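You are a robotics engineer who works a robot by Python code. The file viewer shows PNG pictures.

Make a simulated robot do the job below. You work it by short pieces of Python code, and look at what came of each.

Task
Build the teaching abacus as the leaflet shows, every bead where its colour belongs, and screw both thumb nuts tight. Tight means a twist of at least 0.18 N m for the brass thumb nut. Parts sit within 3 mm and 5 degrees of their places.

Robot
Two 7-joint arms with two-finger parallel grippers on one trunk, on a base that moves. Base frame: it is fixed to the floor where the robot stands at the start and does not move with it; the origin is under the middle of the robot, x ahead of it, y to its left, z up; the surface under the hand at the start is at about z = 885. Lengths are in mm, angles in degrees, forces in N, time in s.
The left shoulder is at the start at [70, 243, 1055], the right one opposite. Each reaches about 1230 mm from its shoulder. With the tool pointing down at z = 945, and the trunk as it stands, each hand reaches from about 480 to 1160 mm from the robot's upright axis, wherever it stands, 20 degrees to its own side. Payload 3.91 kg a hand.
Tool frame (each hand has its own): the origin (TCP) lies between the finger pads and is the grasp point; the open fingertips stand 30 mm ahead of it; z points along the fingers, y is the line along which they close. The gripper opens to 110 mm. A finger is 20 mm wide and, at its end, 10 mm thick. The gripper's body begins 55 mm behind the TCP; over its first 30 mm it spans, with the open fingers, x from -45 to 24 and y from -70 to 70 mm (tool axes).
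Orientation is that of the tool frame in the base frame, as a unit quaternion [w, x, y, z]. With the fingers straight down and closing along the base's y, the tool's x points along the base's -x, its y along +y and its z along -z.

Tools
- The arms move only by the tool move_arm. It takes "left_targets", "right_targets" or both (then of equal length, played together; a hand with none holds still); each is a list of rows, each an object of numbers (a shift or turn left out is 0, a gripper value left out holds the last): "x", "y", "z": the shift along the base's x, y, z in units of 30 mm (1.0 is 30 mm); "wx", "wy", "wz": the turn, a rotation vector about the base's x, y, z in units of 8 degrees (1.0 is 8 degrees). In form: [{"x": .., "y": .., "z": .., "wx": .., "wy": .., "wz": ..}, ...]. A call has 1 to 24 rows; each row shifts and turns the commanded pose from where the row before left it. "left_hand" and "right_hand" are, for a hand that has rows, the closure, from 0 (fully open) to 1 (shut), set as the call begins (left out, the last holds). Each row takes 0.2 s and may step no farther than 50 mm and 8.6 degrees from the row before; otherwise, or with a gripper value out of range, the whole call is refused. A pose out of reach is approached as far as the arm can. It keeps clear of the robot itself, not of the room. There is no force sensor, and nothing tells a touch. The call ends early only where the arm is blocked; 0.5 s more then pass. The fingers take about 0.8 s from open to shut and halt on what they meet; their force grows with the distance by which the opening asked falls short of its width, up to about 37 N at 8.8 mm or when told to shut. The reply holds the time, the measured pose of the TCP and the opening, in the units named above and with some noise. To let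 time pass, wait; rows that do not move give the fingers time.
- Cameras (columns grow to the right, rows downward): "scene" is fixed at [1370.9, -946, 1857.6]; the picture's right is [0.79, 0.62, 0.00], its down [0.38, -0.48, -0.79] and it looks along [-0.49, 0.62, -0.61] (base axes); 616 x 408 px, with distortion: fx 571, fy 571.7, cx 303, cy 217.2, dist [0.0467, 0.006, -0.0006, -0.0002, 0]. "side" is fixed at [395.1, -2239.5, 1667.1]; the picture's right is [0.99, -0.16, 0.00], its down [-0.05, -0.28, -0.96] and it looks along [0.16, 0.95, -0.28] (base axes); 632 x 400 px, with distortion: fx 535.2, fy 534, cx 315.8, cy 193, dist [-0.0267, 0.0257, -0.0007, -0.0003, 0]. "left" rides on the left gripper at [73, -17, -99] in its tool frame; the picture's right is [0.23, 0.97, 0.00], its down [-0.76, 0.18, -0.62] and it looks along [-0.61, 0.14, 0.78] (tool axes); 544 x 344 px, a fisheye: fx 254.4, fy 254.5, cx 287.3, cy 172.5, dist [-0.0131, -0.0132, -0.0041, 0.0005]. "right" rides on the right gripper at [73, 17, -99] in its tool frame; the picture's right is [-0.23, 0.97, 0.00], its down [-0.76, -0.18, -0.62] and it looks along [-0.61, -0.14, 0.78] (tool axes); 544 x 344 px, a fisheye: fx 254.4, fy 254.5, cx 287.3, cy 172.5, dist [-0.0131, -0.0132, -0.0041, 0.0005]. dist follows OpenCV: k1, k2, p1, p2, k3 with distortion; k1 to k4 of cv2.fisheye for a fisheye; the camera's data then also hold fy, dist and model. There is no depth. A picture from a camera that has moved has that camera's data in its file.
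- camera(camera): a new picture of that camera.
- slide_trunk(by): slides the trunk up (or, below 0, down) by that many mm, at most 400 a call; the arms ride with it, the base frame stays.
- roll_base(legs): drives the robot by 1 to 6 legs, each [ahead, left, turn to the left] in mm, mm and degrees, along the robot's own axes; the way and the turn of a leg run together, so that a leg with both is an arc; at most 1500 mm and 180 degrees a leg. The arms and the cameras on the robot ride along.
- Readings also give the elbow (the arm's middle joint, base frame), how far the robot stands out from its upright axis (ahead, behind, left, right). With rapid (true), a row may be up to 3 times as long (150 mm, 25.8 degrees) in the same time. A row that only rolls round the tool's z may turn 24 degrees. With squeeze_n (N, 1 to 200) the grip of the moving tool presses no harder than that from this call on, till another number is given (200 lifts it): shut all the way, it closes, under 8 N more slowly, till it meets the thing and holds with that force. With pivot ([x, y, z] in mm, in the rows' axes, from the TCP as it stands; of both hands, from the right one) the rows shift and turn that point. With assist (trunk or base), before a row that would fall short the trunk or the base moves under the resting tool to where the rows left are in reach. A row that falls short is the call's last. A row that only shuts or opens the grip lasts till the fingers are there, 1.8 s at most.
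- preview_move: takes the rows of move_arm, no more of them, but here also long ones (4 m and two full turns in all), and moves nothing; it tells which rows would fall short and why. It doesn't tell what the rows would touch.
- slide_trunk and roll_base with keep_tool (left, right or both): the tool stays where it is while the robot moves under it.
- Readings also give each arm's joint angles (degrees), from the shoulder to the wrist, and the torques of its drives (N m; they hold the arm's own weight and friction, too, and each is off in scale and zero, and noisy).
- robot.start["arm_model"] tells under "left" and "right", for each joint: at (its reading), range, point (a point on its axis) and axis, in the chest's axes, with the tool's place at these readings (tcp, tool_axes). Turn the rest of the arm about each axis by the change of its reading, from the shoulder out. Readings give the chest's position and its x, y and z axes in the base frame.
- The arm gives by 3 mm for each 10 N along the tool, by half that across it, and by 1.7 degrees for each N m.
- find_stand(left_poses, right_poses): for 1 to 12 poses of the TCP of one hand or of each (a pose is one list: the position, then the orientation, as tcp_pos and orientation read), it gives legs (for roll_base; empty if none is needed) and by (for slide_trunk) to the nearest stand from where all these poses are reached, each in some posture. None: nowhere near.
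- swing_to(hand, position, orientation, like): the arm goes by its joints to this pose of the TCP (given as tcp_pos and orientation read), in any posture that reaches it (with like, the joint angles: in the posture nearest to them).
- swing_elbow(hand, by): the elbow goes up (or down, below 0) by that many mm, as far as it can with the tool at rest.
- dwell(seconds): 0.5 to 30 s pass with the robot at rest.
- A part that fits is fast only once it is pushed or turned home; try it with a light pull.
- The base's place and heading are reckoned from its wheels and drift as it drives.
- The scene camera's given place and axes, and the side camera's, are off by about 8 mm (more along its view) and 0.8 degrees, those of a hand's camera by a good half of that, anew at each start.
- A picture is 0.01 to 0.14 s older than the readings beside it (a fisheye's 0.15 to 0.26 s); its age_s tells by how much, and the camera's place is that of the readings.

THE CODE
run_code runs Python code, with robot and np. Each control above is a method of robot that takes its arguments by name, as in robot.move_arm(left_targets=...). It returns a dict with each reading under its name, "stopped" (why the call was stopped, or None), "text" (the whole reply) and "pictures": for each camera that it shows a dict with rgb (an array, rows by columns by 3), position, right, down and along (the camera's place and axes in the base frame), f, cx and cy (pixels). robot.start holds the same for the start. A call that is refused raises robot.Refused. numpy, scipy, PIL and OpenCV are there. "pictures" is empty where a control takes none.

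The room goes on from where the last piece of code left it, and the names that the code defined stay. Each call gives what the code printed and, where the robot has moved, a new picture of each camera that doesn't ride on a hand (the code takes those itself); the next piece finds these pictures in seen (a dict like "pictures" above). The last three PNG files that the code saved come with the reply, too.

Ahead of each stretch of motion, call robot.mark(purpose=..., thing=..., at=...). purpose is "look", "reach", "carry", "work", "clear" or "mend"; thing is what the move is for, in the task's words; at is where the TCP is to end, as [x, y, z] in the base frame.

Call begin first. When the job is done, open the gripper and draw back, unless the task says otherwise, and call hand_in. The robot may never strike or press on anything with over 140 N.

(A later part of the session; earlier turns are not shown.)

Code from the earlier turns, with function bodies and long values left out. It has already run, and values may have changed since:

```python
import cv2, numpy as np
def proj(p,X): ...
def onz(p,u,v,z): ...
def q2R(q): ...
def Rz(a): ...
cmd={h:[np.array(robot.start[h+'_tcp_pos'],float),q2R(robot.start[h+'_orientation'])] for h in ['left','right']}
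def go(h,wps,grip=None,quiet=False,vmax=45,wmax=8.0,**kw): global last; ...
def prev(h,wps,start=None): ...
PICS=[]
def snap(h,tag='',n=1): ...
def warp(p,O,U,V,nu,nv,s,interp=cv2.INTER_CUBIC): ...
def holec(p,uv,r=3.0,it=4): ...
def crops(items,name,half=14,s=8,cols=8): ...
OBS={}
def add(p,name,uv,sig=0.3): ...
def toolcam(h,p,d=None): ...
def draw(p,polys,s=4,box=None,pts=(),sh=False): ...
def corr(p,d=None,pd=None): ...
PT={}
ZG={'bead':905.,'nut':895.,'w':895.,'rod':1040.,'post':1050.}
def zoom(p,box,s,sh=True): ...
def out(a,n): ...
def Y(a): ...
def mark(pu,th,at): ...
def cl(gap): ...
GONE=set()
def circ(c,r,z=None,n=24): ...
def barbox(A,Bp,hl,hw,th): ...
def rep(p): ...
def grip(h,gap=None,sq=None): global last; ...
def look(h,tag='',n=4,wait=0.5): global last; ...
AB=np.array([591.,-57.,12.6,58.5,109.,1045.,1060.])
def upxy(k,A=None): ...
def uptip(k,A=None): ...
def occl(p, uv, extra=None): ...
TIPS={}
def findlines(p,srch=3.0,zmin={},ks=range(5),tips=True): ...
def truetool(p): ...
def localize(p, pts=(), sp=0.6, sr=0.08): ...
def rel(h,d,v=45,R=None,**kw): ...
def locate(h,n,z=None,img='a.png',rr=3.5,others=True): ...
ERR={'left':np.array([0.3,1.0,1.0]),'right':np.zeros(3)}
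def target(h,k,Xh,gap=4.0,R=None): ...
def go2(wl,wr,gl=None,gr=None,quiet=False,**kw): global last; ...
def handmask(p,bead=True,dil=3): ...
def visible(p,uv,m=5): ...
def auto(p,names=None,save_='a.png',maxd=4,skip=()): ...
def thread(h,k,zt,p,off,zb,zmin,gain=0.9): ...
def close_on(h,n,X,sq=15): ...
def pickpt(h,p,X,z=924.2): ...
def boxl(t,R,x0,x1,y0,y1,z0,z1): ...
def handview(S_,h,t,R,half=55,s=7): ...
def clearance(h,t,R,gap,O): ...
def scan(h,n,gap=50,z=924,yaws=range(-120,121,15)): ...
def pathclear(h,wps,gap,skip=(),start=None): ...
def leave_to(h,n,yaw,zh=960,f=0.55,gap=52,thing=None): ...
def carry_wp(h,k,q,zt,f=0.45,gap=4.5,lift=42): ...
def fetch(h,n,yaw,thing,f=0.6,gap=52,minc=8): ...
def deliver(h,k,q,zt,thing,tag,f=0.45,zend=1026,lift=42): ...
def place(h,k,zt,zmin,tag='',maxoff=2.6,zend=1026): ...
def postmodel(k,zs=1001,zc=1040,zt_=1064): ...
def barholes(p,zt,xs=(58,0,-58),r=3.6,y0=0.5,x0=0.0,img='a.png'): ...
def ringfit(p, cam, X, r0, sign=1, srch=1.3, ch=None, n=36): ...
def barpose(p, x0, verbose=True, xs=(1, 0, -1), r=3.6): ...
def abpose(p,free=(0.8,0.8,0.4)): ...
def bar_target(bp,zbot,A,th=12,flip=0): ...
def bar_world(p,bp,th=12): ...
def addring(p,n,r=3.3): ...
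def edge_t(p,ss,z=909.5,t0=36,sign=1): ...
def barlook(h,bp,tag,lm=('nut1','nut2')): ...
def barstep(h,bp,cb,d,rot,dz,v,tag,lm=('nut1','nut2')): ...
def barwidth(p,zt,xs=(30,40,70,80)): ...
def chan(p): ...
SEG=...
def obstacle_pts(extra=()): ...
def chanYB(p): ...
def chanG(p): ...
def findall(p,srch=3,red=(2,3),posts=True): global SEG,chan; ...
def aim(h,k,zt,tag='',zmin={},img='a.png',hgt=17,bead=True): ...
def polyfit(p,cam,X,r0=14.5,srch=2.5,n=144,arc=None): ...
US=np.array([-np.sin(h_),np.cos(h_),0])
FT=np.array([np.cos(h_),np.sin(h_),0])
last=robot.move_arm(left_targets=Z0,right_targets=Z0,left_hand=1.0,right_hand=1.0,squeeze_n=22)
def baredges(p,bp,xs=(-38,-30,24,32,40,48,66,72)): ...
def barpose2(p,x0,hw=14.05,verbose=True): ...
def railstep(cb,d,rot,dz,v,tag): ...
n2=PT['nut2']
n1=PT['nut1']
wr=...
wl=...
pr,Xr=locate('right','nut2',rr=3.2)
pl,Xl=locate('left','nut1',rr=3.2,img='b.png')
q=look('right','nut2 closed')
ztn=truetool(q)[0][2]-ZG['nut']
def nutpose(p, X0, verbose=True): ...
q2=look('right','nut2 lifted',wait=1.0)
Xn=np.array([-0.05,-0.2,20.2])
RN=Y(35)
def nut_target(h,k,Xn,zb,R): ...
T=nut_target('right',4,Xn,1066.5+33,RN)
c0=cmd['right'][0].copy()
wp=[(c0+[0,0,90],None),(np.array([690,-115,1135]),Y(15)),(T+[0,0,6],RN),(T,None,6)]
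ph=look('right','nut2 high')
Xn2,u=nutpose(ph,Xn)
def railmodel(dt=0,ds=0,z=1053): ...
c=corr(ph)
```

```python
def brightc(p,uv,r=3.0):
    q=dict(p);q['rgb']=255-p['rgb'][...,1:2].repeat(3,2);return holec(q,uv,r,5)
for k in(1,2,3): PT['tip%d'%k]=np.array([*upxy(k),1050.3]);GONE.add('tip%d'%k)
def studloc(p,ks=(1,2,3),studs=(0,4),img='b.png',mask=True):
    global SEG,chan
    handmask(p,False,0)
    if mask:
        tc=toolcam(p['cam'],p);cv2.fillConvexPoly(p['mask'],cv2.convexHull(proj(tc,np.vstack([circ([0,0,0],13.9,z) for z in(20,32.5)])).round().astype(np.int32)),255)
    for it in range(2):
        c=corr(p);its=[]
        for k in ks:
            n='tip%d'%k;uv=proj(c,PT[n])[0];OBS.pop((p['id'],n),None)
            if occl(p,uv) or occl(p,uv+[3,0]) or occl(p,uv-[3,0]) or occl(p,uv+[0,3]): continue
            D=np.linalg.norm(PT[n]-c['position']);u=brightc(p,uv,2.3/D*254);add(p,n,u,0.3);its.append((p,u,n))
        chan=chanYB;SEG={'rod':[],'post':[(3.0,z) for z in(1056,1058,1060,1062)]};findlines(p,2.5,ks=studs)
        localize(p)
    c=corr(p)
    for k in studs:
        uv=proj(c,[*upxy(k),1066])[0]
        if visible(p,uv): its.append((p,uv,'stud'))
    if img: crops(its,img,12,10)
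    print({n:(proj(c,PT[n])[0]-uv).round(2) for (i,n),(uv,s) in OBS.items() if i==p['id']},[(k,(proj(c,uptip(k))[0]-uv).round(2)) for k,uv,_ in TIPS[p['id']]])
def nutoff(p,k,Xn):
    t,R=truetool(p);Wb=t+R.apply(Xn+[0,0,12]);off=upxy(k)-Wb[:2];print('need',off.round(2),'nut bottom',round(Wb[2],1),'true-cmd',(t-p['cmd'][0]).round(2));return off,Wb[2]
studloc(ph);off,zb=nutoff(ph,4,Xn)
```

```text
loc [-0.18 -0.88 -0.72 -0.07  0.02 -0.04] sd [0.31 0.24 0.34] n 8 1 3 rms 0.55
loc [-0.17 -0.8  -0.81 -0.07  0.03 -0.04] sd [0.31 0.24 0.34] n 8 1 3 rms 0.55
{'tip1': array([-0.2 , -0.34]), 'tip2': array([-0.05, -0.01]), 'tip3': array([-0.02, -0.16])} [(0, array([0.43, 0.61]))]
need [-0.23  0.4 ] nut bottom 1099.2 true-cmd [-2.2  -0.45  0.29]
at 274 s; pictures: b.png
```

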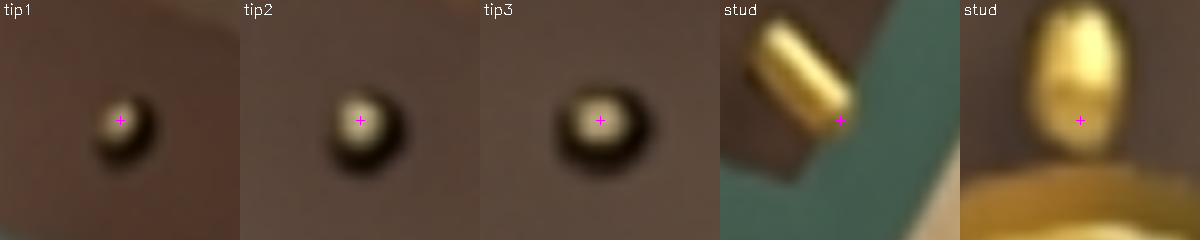

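```python
rel('right',[off[0],off[1],-28.7],10)
p=look('right','nut2 low');nutpose(p,Xn);studloc(p,studs=(0,));off,zb=nutoff(p,4,Xn)
c=corr(p);out(draw(c,railmodel(),4,(150,20,544,220),sh=True),'a.png')
def torq(h,n=6):
    global last
    v=[]
    for i in range(n): last=robot.dwell(seconds=0.5);v.append(last[h+'_joint torques'])
    v=np.array(v);print('torques',v.mean(0).round(2),'sd',v.std(0).round(2));return v.mean(0)
print(last['right_joint torques'])
```

```text
right tcp [ 614.6 -163.1 1103.4] err [-2.7 -0.2  1. ] rot err [0.18 0.18 0.06] gap 26.1 q [ 109.1   48.1  -83.5  119.1  -68.8  101.3 -141.3]
t 274.7 stopped None
cam-tool [ 615.  -163.  1103.6] vs cmd [-2.3 -0.1  1.2] [0.17 0.06 0.08]
nut hole [-0.1 -0.1 20.2] [-0.09 -0.13 20.2 ] r 3.25 px [288.71 139.32]
loc [-0.01 -0.68 -0.77 -0.05  0.02 -0.05] sd [0.29 0.32 0.4 ] n 4 1 3 rms 0.89
loc [-0.01 -0.69 -0.76 -0.05  0.02 -0.04] sd [0.29 0.32 0.4 ] n 4 1 3 rms 0.88
{'tip1': array([-0.36, -0.33]), 'tip2': array([-0.04, -0.21]), 'tip3': array([0.07, 0.01])} [(0, array([0.73, 0.98]))]
need [0.13 0.49] nut bottom 1070.6 true-cmd [-2.36 -0.95  0.37]
[35.55, -10.49, 19.11, -5.69, 0.47, -0.03, 0.57]
at 275 s; pictures: scene, side, b.png, a.png
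```

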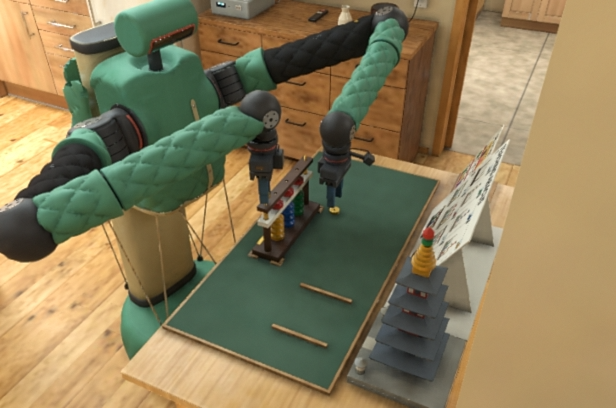

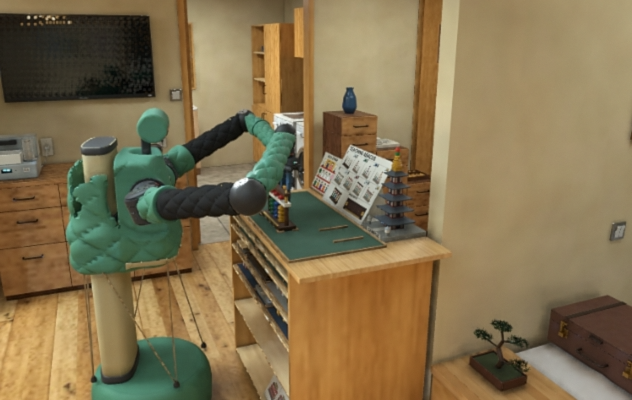

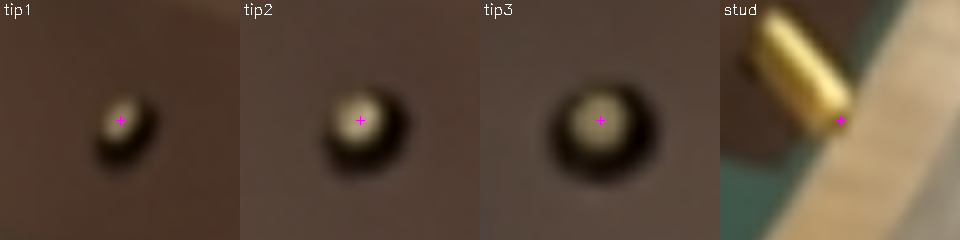

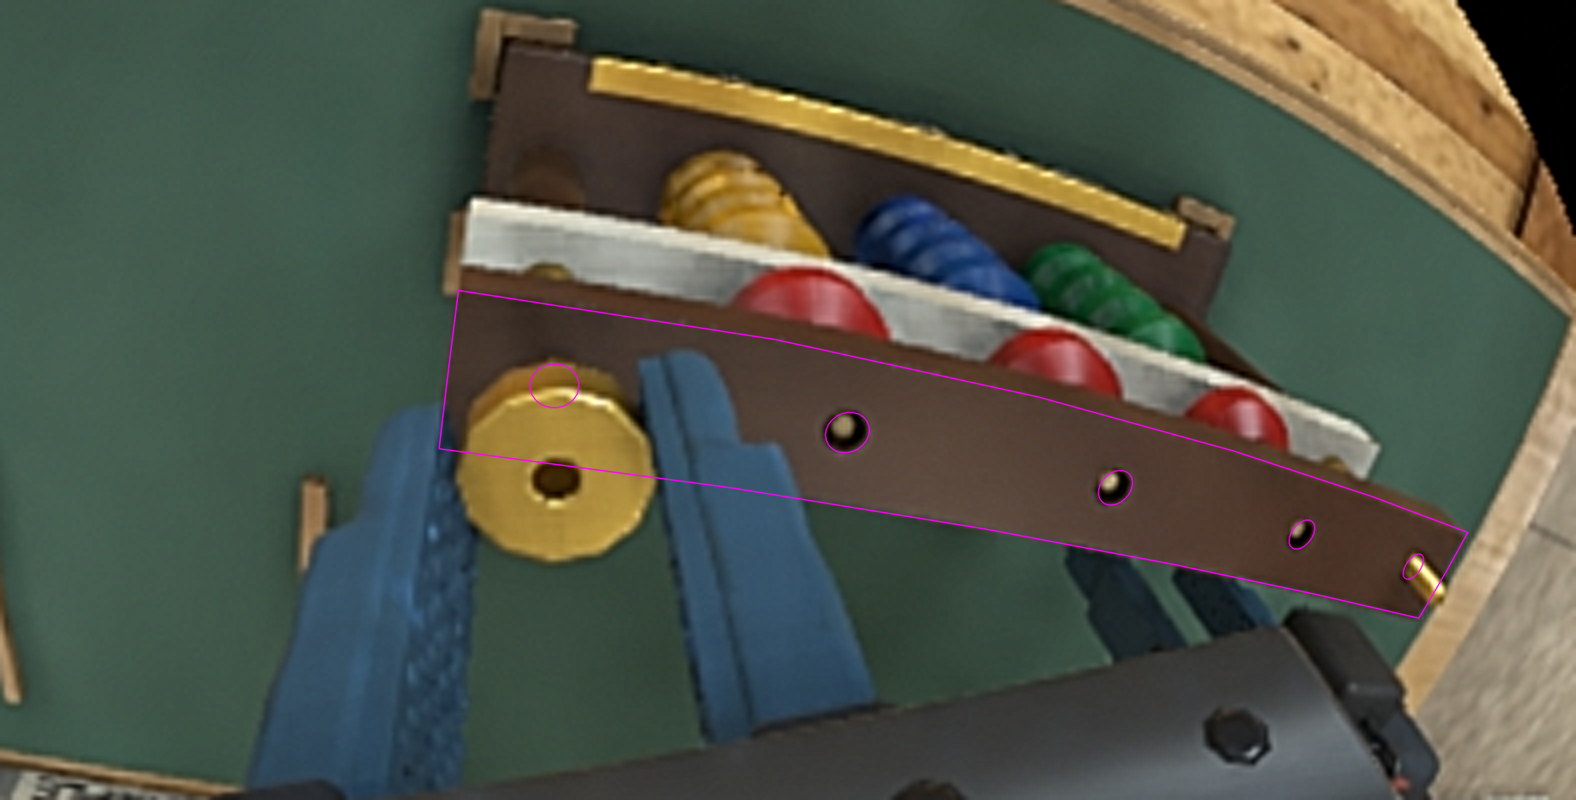

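```python
import inspect
c=cmd['right'][0]+[0.13,0.49,0]
mark('carry','thumb nut',c+[0,0,-5.5])
go('right',[(c+[0,0,-2.5],None,2.5),(c+[0,0,-5.5],None,1.0)])
p=look('right','nut2 on stud')
print(last['right_joint torques'])
X2,u=nutpose(p,Xn)
nutoff(p,4,Xn)
out(zoom(p,(170,80,400,300),4),'a.png')
out(zoom(seen['scene'] if False else snap('scene','',4),(235,140,345,270),7),'c.png')
```

```text
right tcp [ 615. -163. 1098.] err [-2.4 -0.6  1.1] rot err [0.18 0.18 0.06] gap 26.1 q [ 108.7   48.1  -83.6  119.4  -69.2  101.  -141.2]
t 276.6 stopped None
cam-tool [ 615.1 -162.5 1097.9] vs cmd [-2.3 -0.2  1. ] [0.13 0.12 0.08]
[35.96, -9.01, 19.19, -7.17, 0.19, 0.15, 0.35]
nut hole [-0.08 -0.13 20.2 ] [-0.09 -0.14 20.2 ] r 3.25 px [288.66 139.29]
need [-0.06 -0.78] nut bottom 1065.7 true-cmd [-2.28 -0.18  1.03]
at 277 s; pictures: scene, side, a.png, c.png
```

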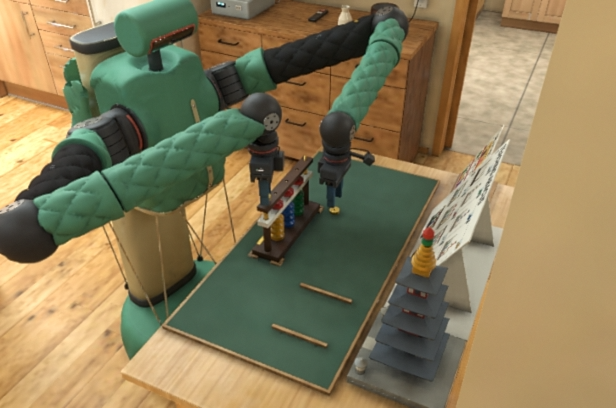

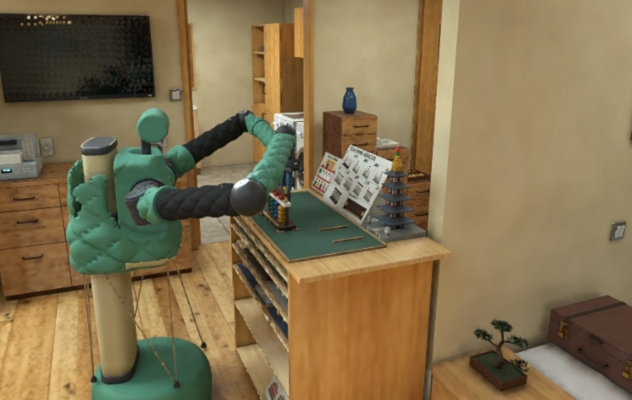

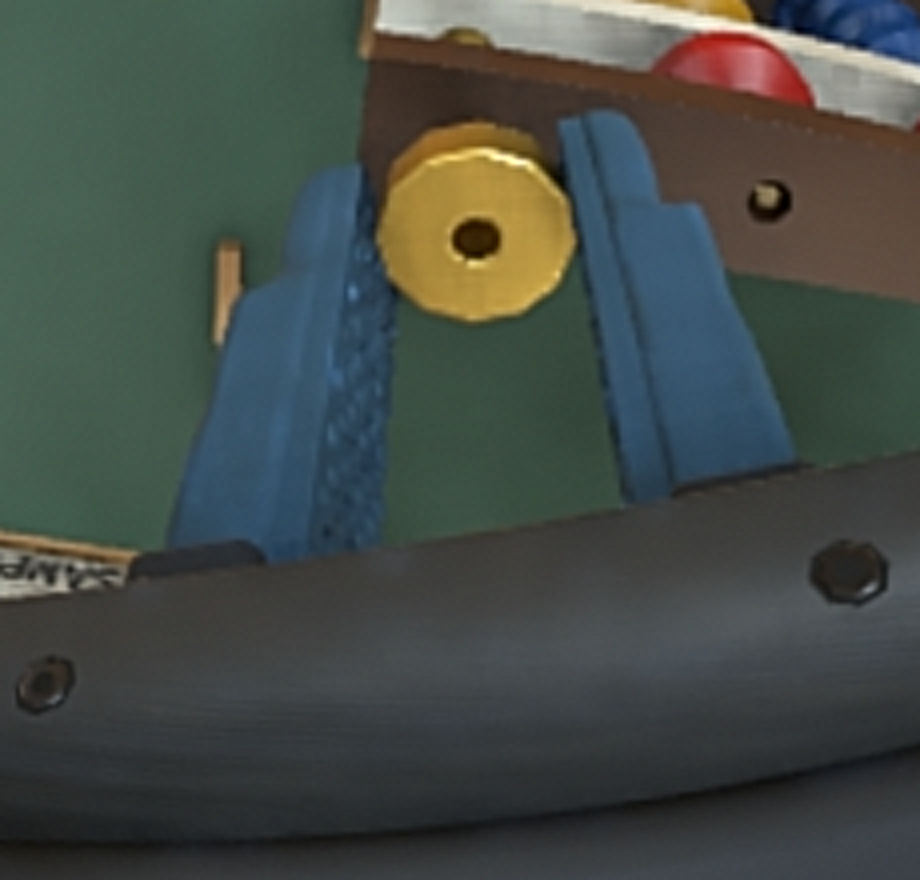

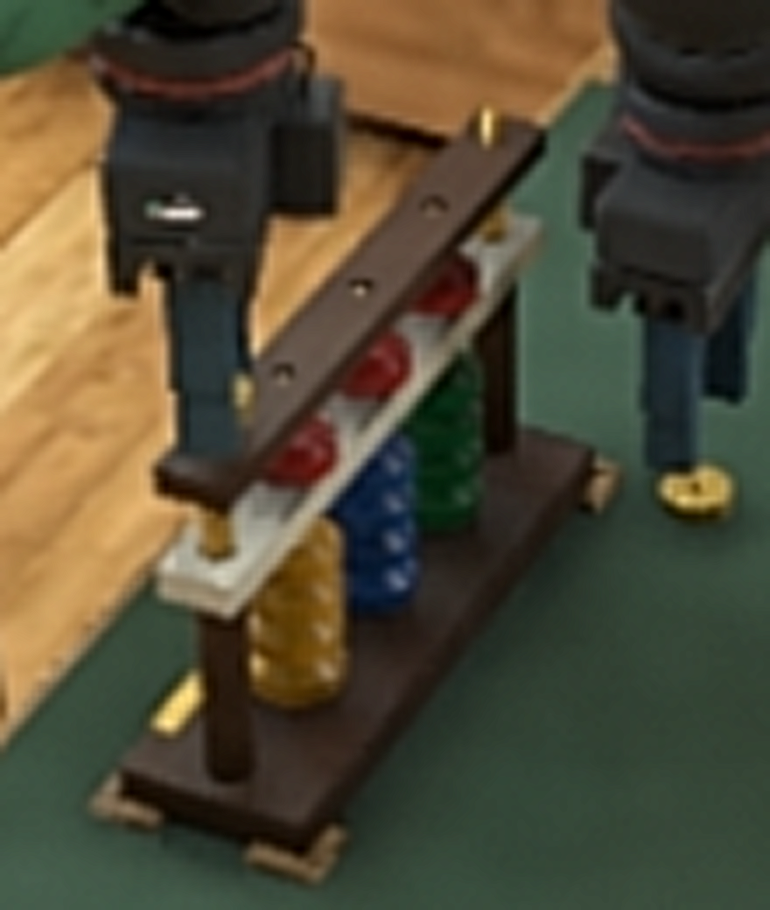

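```python
studloc(p,ks=(1,2,3),studs=(0,),img=None)
rep(p)
nutoff(p,4,X2)
```

```text
loc [ 0.34 -0.11 -0.43 -0.03 -0.01 -0.02] sd [0.28 0.31 0.39] n 4 1 3 rms 0.89
loc [ 0.34 -0.11 -0.44 -0.03 -0.01 -0.02] sd [0.28 0.31 0.39] n 4 1 3 rms 0.88
{'tip1': array([-0.38, -0.41]), 'tip2': array([-0.13, -0.07]), 'tip3': array([0.18, 0.13])} [(0, array([0.66, 0.9 ]))]
cam-tool [ 615.1 -162.5 1097.9] vs cmd [-2.3 -0.2  1. ] [0.13 0.12 0.08]
need [-0.4  -0.65] nut bottom 1065.3 true-cmd [-1.92 -0.36  0.59]
at 277 s; pictures: none, as the robot has not moved
```

```python
c=cmd['right'][0]+[-0.3,-0.5,-2]
mark('carry','thumb nut',c)
go('right',[(c,None,0.8)])
p=look('right','nut2 press')
print(last['right_joint torques'])
X2,u=nutpose(p,Xn)
studloc(p,ks=(1,2,3),studs=(0,),img=None)
nutoff(p,4,X2)
out(zoom(p,(170,80,400,300),4),'a.png')
```

```text
right tcp [ 615.8 -161.9 1095.9] err [-1.3  1.   1. ] rot err [0.18 0.18 0.06] gap 26.1 q [ 108.6   48.3  -83.6  119.5  -69.4  101.  -141.2]
t 277.8 stopped None
cam-tool [ 615.  -162.3 1095.7] vs cmd [-2.1  0.6  0.8] [0.13 0.11 0.11]
[35.88, -10.66, 19.12, -4.47, 0.35, -0.08, 0.51]
nut hole [-0.09 -0.11 20.2 ] [-0.09 -0.14 20.2 ] r 3.24 px [288.7  139.31]
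loc [ 0.22 -0.85 -0.53 -0.03  0.01 -0.05] sd [0.28 0.31 0.39] n 4 1 3 rms 0.92
loc [ 0.23 -0.87 -0.51 -0.03  0.01 -0.05] sd [0.28 0.31 0.39] n 4 1 3 rms 0.9
{'tip1': array([-0.35, -0.17]), 'tip2': array([-0.04, -0.24]), 'tip3': array([-0.02,  0.  ])} [(0, array([0.83, 1.06]))]
need [-0.18 -0.11] nut bottom 1063.0 true-cmd [-1.84 -0.43  0.31]
at 278 s; pictures: scene, side, a.png
```

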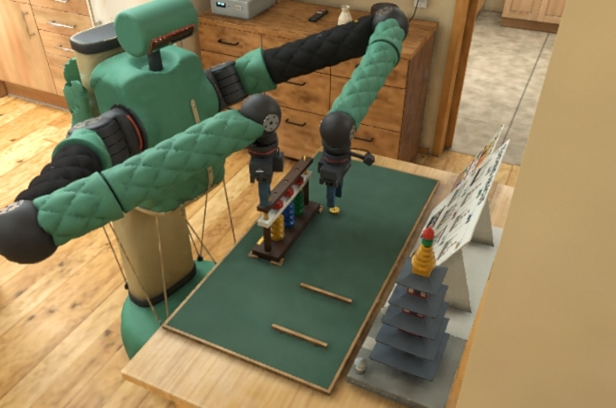

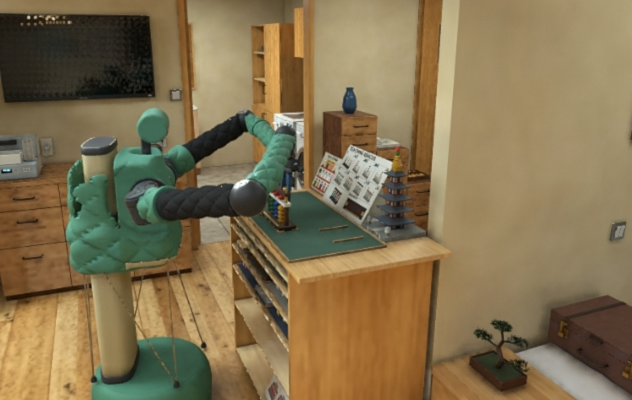

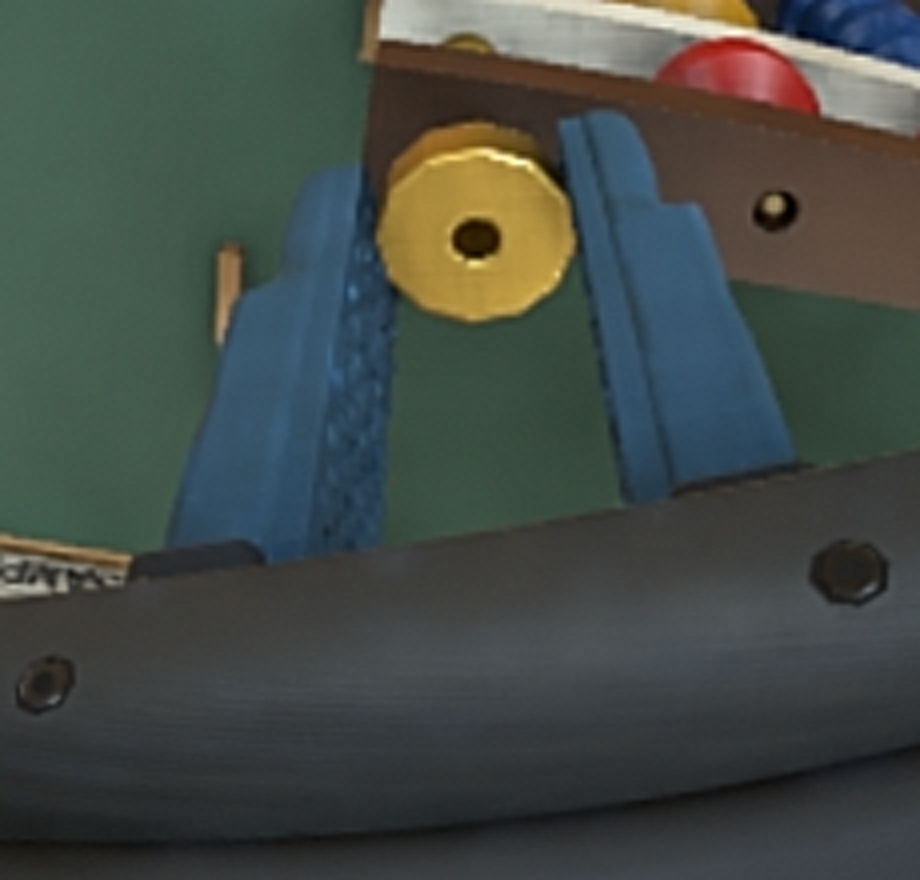

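```python
mark('carry','thumb nut',cmd['right'][0]+[0,0,-3])
rel('right',[0,0,-3],1.0)
p=look('right','nut2 press2')
print(last['right_joint torques'])
X2,u=nutpose(p,Xn)
studloc(p,ks=(1,2,3),studs=(0,),img=None)
nutoff(p,4,X2)
out(zoom(p,(170,80,400,300),4),'a.png')
```

```text
right tcp [ 615.4 -164.3 1091.5] err [-1.7 -1.4 -0.4] rot err [0.18 0.18 0.06] gap 26.1 q [ 108.3   48.4  -83.7  119.8  -69.7  100.8 -141.2]
t 279.2 stopped None
cam-tool [ 615.2 -164.4 1091.7] vs cmd [-1.9 -1.5 -0.2] [0.11 0.08 0.1 ]
[36.82, -9.09, 17.59, -6.1, 0.31, -0.03, 0.51]
nut hole [-0.07 -0.08 20.2 ] [-0.1  -0.14 20.2 ] r 3.24 px [288.74 139.27]
loc [-0.15  0.42 -0.04  0.03  0.01 -0.02] sd [0.28 0.31 0.39] n 4 1 3 rms 0.96
loc [-0.15  0.41 -0.04  0.03  0.01 -0.02] sd [0.28 0.31 0.39] n 4 1 3 rms 0.96
{'tip1': array([-0.36, -0.36]), 'tip2': array([-0.  , -0.06]), 'tip3': array([0.2 , 0.01])} [(0, array([0.84, 1.08]))]
need [0.08 0.55] nut bottom 1059.4 true-cmd [-2.08 -1.11 -0.27]
at 280 s; pictures: scene, side, a.png
```

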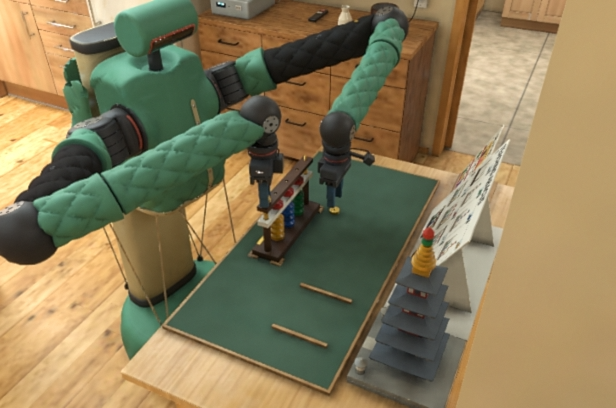

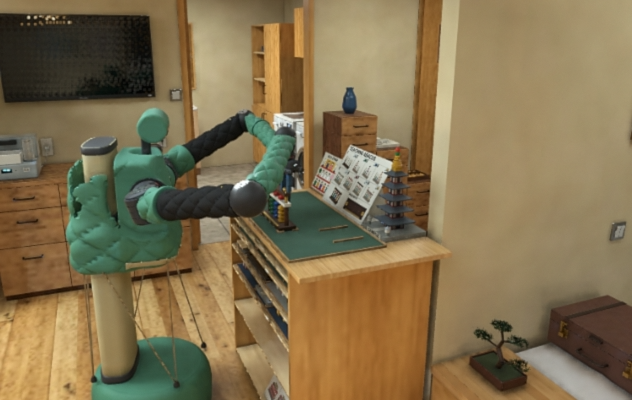

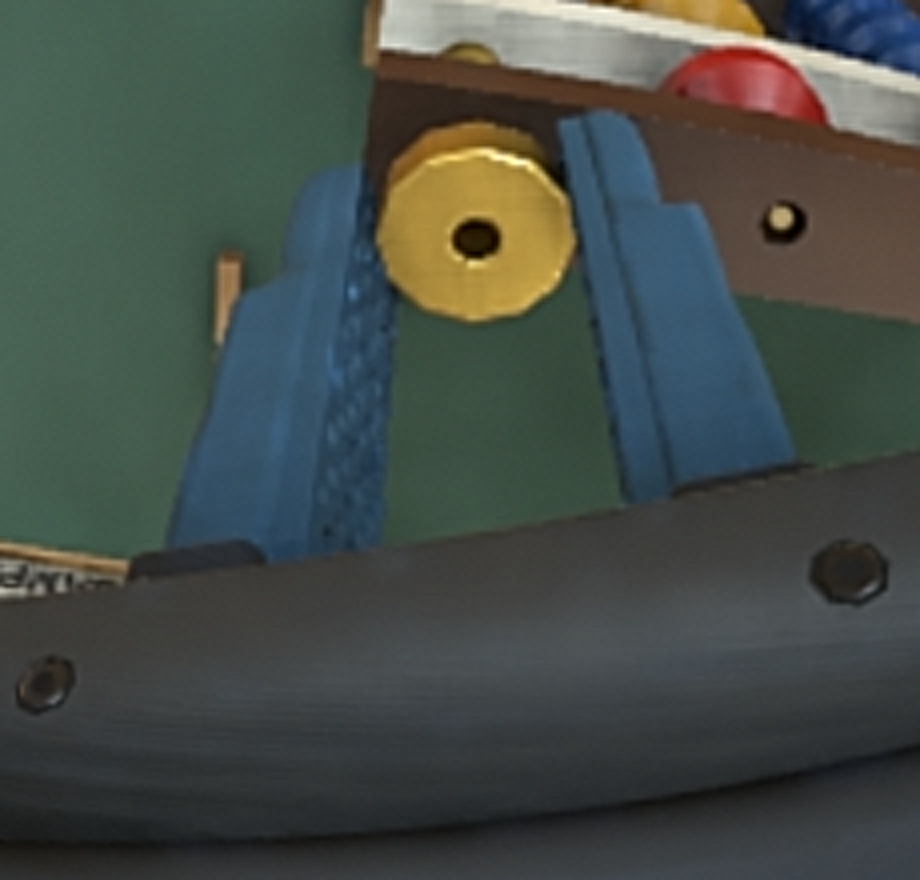

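```python
mark('carry','thumb nut',cmd['right'][0]+[0,0.3,-3.5])
rel('right',[0,0.3,-3.5],1.2)
p=look('right','nut2 press3')
print(last['right_joint torques'])
X2,u=nutpose(p,Xn)
studloc(p,ks=(1,2,3),studs=(0,),img=None)
nutoff(p,4,X2)
out(zoom(p,(170,80,400,300),4),'a.png')
```

```text
right tcp [ 614.5 -163.4 1088.6] err [-2.6 -0.8  0.2] rot err [0.18 0.18 0.06] gap 26.1 q [ 108.1   48.4  -83.7  119.9  -69.9  100.6 -141.1]
t 280.5 stopped None
cam-tool [ 615.3 -163.3 1088.1] vs cmd [-1.8 -0.7 -0.3] [0.12 0.12 0.09]
[35.8, -10.03, 19.99, -6.65, 0.27, 0.0, 0.45]
nut hole [-0.44 -0.24 20.2 ] [-0.06 -0.13 20.2 ] r 3.26 px [288.61 139.89]
loc [-0.21 -0.16  0.04  0.01  0.01  0.01] sd [0.28 0.31 0.38] n 4 1 3 rms 0.78
loc [-0.21 -0.16  0.05  0.01  0.01  0.01] sd [0.28 0.31 0.38] n 4 1 3 rms 0.77
{'tip1': array([-0.11, -0.42]), 'tip2': array([-0.05,  0.03]), 'tip3': array([0.01, 0.04])} [(0, array([0.68, 0.85]))]
need [-0.29 -0.09] nut bottom 1056.0 true-cmd [-2.08 -0.86 -0.24]
at 281 s; pictures: scene, side, a.png
```

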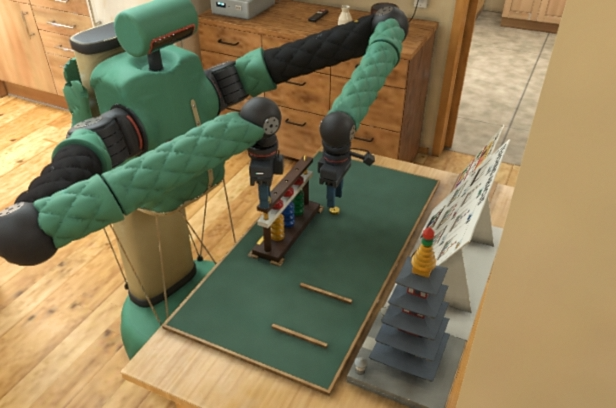

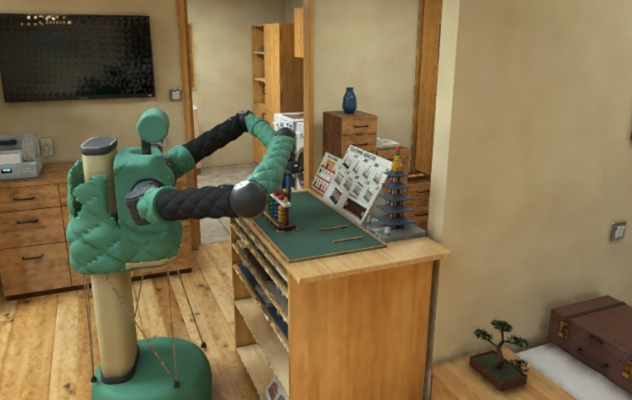

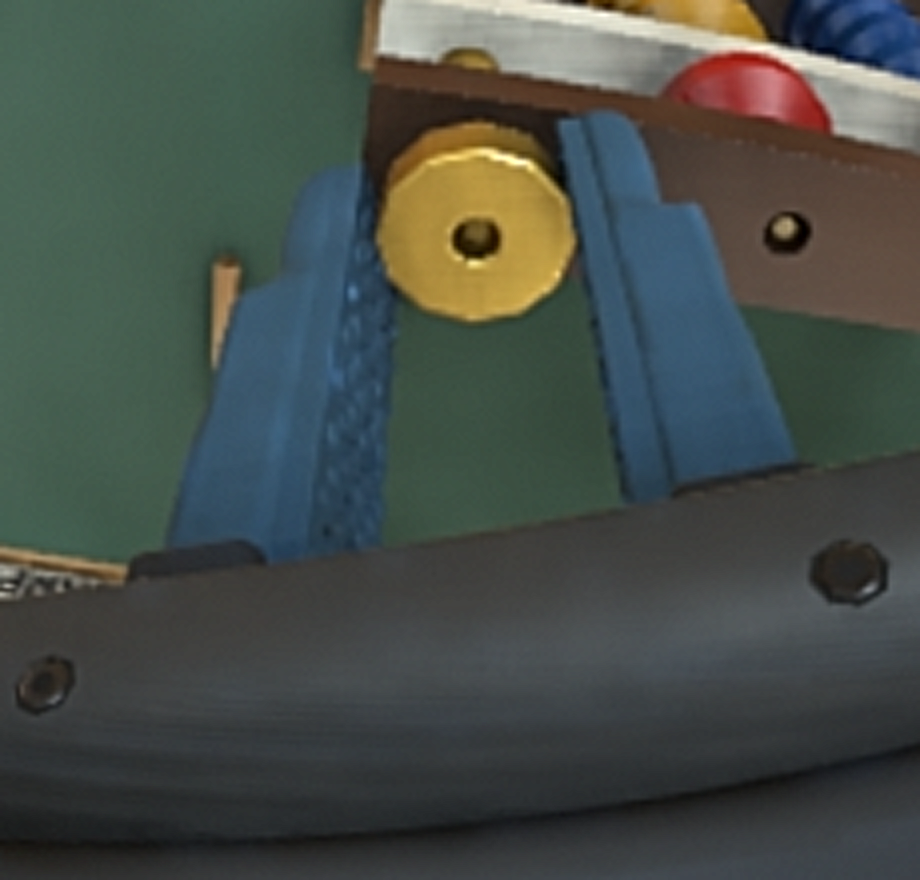

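```python
mark('carry','thumb nut',cmd['right'][0]+[0,0,-2.5])
rel('right',[0,0,-2.5],1.0)
p=look('right','nut2 press4')
print(last['right_joint torques'])
studloc(p,ks=(1,2,3),studs=(0,),img=None)
nutoff(p,4,Xn)
print(ringfit(p,toolcam('right',p),Xn,3.25,srch=0.9)[:2])
out(zoom(p,(170,80,400,300),4),'a.png')
```

```text
right tcp [ 614.5 -163.4 1088.5] err [-2.6 -0.8  2.6] rot err [0.07 0.14 0.06] gap 26.1 q [ 108.    48.3  -83.7  119.9  -70.   100.7 -141.1]
t 281.8 stopped None
cam-tool [ 615.3 -163.2 1088. ] vs cmd [-1.9 -0.7  2.1] [0.04 0.1  0.09]
[31.41, -12.02, 16.35, -3.83, 0.42, -0.72, 0.59]
loc [-0.21 -0.19  0.21  0.02  0.01  0.01] sd [0.28 0.31 0.38] n 4 1 3 rms 1.04
loc [-0.2  -0.19  0.2   0.02  0.01  0.01] sd [0.28 0.31 0.38] n 4 1 3 rms 1.05
{'tip1': array([-0.15, -0.48]), 'tip2': array([-0.03,  0.04]), 'tip3': array([-0.02,  0.04])} [(0, array([1.02, 1.22]))]
need [0.06 0.09] nut bottom 1056.0 true-cmd [-2.1  -0.81  2.32]
(array([-0.04443166, -0.13626764, 20.2       ]), np.float64(3.2635458057370283))
at 282 s; pictures: scene, side, a.png
```

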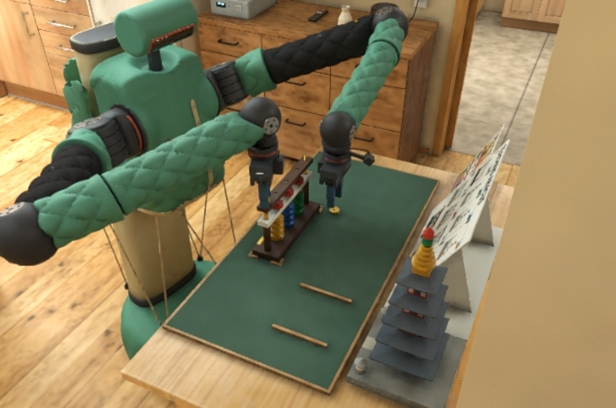

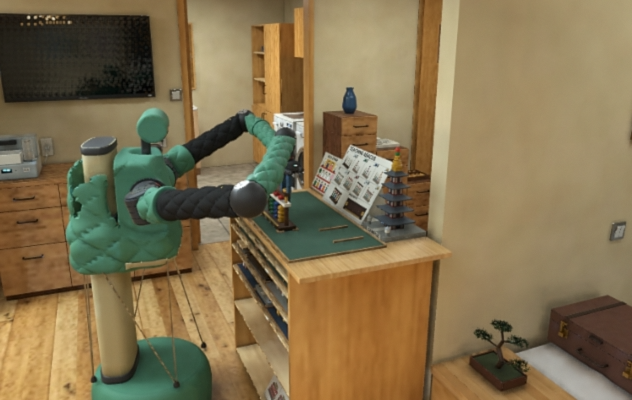

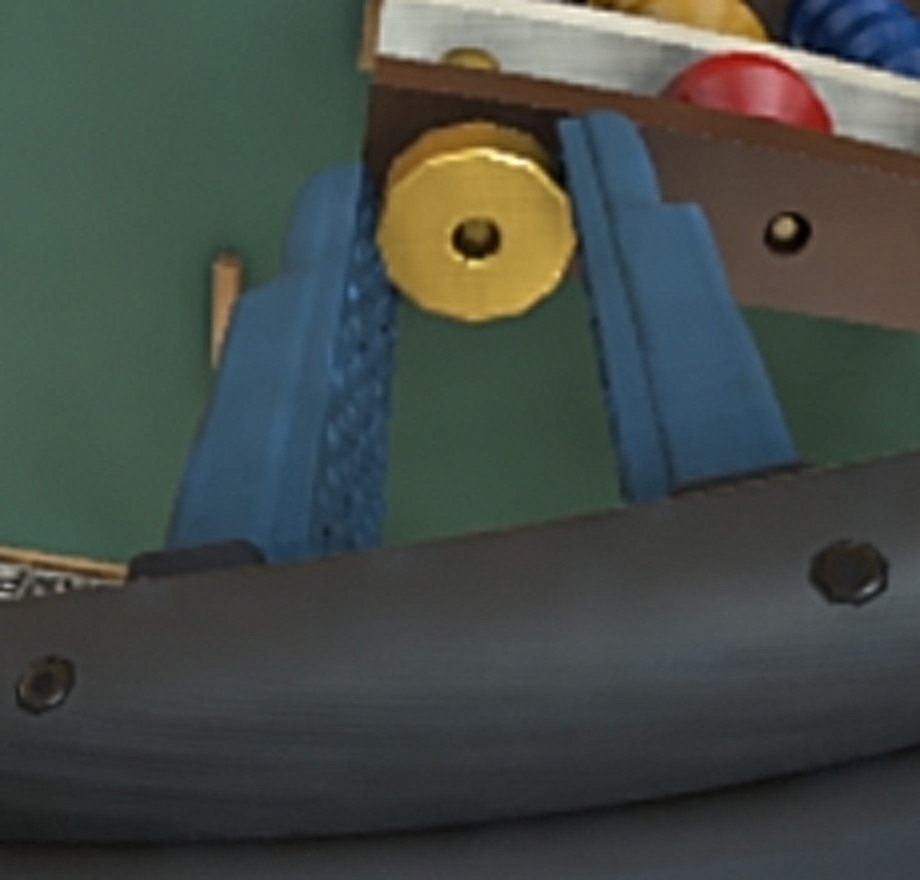

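```python
def yawof(R):
    M=R.as_matrix();return np.degrees(np.arctan2(-M[0,1],M[1,1]))
YAW={'right':35.0}
def screw(h,deg,dz=0,dxy=(0,0),step=8.0,quiet=True,**kw):
    # deg<0: clockwise from above
    global last
    n=int(np.ceil(abs(deg)/step-1e-9));d=np.array([dxy[0],dxy[1],dz],float)
    row=dict(wz=deg/n/8.0)
    if np.any(d!=0): row.update(x=d[0]/n/30,y=d[1]/n/30,z=d[2]/n/30)
    rows=[dict(row) for i in range(n)]
    while rows:
        r=robot.move_arm(**{h+'_targets':rows[:24]},**kw);rows=rows[24:];last=r
        if r['stopped']:
            print('STOPPED',r['text']);cmd[h]=[np.array(r[h+'_tcp_pos'],float),q2R(r[h+'_orientation'])];return r
    cmd[h]=[cmd[h][0]+d,Rz(deg)*cmd[h][1]];YAW[h]+=deg
    e=np.degrees((q2R(r[h+'_orientation'])*cmd[h][1].inv()).as_rotvec())
    print('yaw',round(YAW[h],1),'err',(np.array(r[h+'_tcp_pos'])-cmd[h][0]).round(1),'rot',e.round(2),'z',r[h+'_tcp_pos'][2],'gap',r[h+'_finger_gap'],'q7',r[h+'_joint angles'][6],'tq',r[h+'_joint torques'],'t',r['t'])
    return r
print(yawof(cmd['right'][1]))
mark('work','thumb nut',cmd['right'][0])
screw('right',-88,dz=0.3)
p=look('right','nut2 t1')
print(last['right_joint torques'],last['right_joint angles'])
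out(zoom(p,(120,20,450,300),3),'a.png')
```

```text
35.0
yaw -53.0 err [-2.6 -1.   2.1] rot [0.15 0.05 0.43] z 1088.3 gap 26.1 q7 -55.3 tq [31.36, -14.03, 16.52, -7.34, 0.52, -0.18, 0.48] t 285.0
cam-tool [ 615.2 -163.9 1088.8] vs cmd [-1.9 -1.4  2.6] [-0.03 -0.05  0.28]
[32.88, -13.0, 17.62, -4.3, 0.26, -0.53, 0.6] [115.2, 48.6, -92.4, 119.9, -67.7, 95.8, -55.1]
at 285 s; pictures: scene, side, a.png
```

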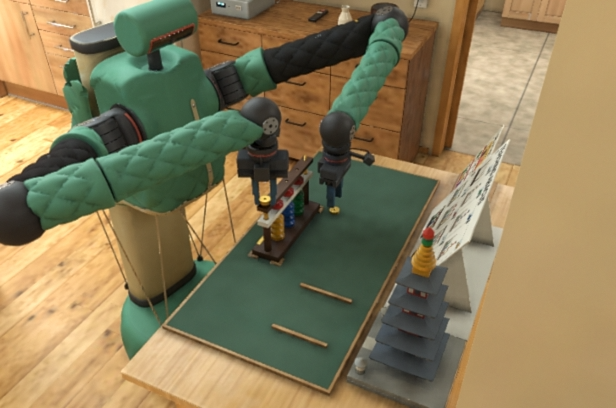

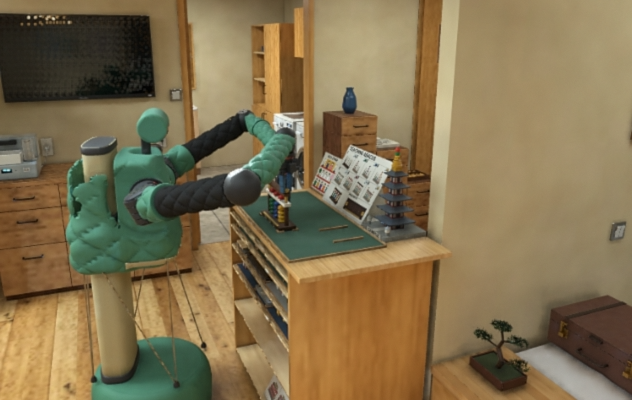

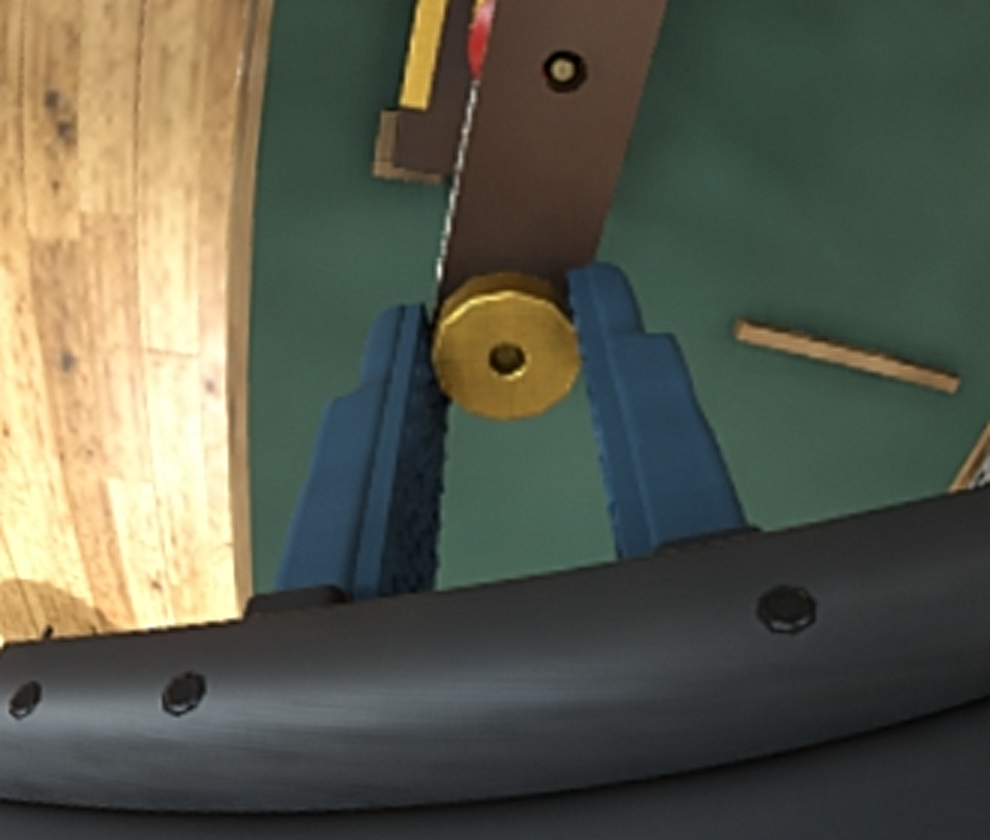

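```python
studloc(p,ks=(1,2,3),studs=(0,),img='b.png')
nutoff(p,4,Xn)
tc=toolcam('right',p)
print(ringfit(p,tc,Xn,3.25,srch=0.9)[:2])
print(polyfit(p,tc,Xn,13.45))
```

```text
loc [-0.04  0.85 -0.09  0.04  0.    0.01] sd [0.24 0.24 0.59] n 0 0 1 rms 0.28
loc [-0.04  0.85 -0.1   0.04  0.    0.01] sd [0.24 0.24 0.59] n 0 0 1 rms 0.28
{'tip3': array([ 0.04, -0.11])} []
need [ 0.14 -0.2 ] nut bottom 1056.5 true-cmd [-1.98 -0.46  2.46]
(array([ 0.01106879, -0.23989309, 20.2       ]), np.float64(3.2228569165069594))
r 13.41 centre shift [ 0.34 -0.16] (amp, flat normal azimuth) {8: (0.174, 43.5), 10: (0.127, 30.2), 12: (0.132, 27.5), 14: (0.086, 15.7), 16: (0.076, 10.3)}
None
at 285 s; pictures: b.png
```

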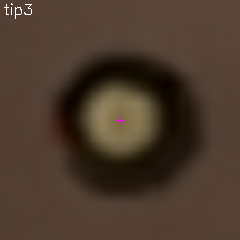

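```python
mark('work','thumb nut',cmd['right'][0])
for i in range(2):
    r=screw('right',-104)
    if r['stopped'] or r['right_joint torques'][6]>0.8: break
p=look('right','nut2 t2')
print(last['right_joint torques'],last['right_joint angles'])
out(zoom(p,(120,20,450,300),3),'a.png')
out(zoom(snap('scene','',4),(235,140,345,270),7),'c.png')
```

```text
yaw -157.0 err [-2.4 -1.2  2.4] rot [-0.02  0.11  0.54] z 1088.6 gap 26.1 q7 45.6 tq [30.77, -13.96, 16.31, -7.41, 0.08, -0.64, 0.26] t 288.4
yaw -261.0 err [-1.9 -0.9  2.2] rot [0.06 0.25 0.08] z 1088.4 gap 26.1 q7 145.2 tq [26.77, -15.01, 16.07, -8.2, 0.16, -0.64, 0.27] t 291.3
cam-tool [ 616.  -163.1 1087.8] vs cmd [-1.1 -0.5  1.6] [0.09 0.24 0.16]
[28.2, -16.21, 15.41, -7.97, 0.07, -0.58, 0.43] [137.4, 44.1, -119.1, 119.7, -58.6, 80.6, 145.2]
at 292 s; pictures: scene, side, a.png, c.png
```

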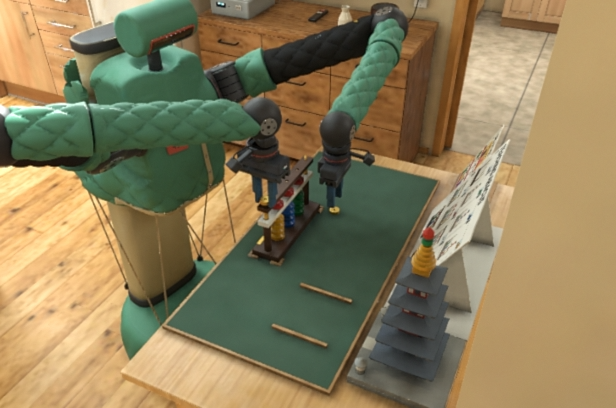

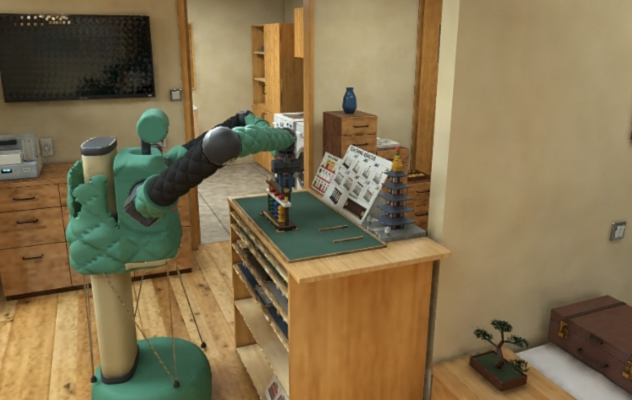

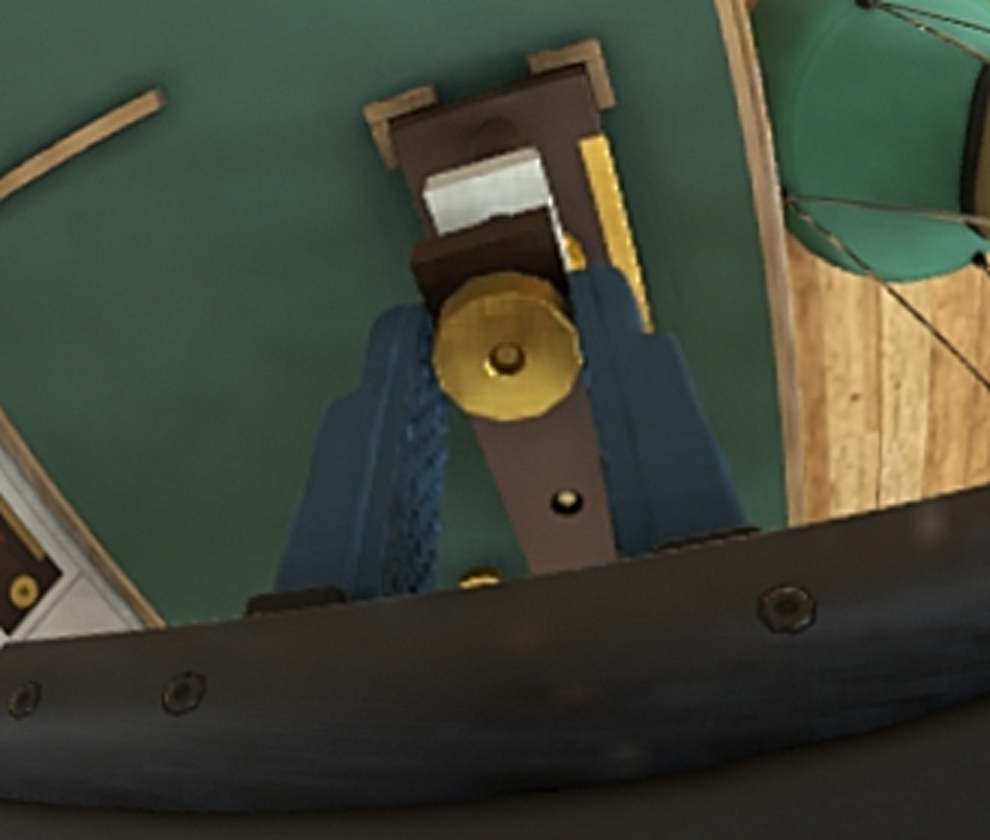

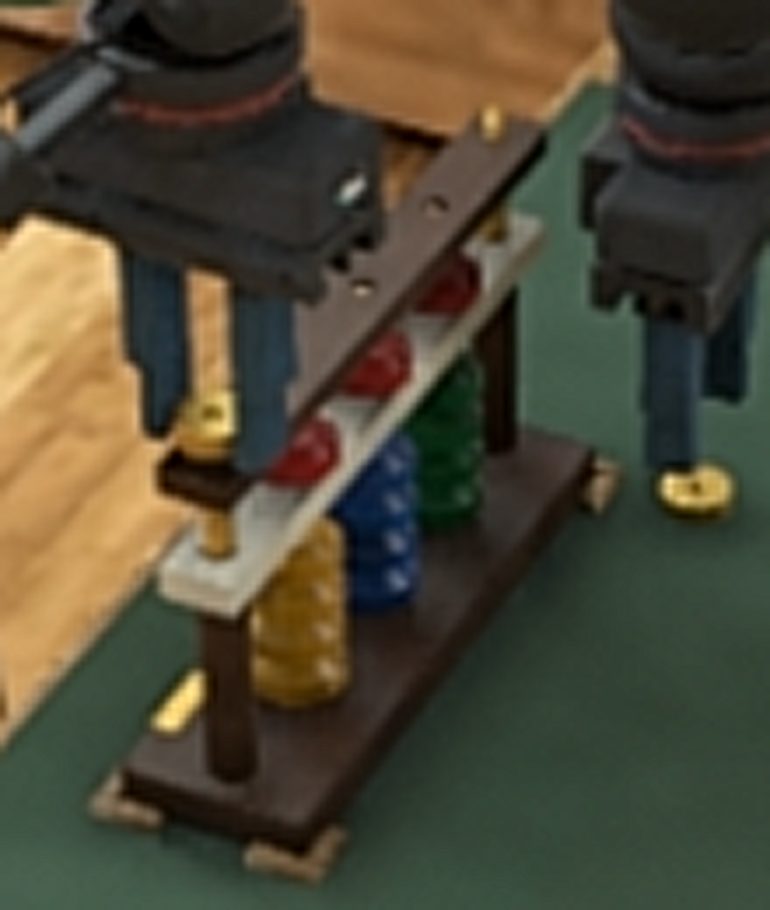

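```python
def bytag(t): return [q for q in PICS if q['tag']==t][-1]
u0=proj(toolcam('right',p),Xn)[0]
crops([(bytag(t),u0,t) for t in('nut2 press2','nut2 press4','nut2 t1','nut2 t2')],'a.png',10,14)
tc=toolcam('right',p)
for z in (20.2,21.2,22.2,23.2): print(z,proj(tc,[Xn[0],Xn[1],z])[0].round(2))
studloc(p,ks=(3,),studs=(),img='b.png');nutoff(p,4,Xn)
out(draw(corr(p),railmodel(),3,(120,20,450,300)),'c.png')
```

```text
20.2 [288.51 139.27]
21.2 [288.48 138.33]
22.2 [288.45 137.39]
23.2 [288.42 136.47]
loc [-0.58 -0.38 -0.29 -0.03  0.02  0.02] sd [0.29 0.45 0.49] n 0 0 1 rms 0.31
loc [-0.57 -0.38 -0.29 -0.03  0.02  0.02] sd [0.29 0.45 0.49] n 0 0 1 rms 0.31
{'tip3': array([ 0.1 , -0.09])} []
need [-0.26  0.03] nut bottom 1055.3 true-cmd [-1.73 -0.97  1.29]
at 292 s; pictures: a.png, b.png, c.png
```

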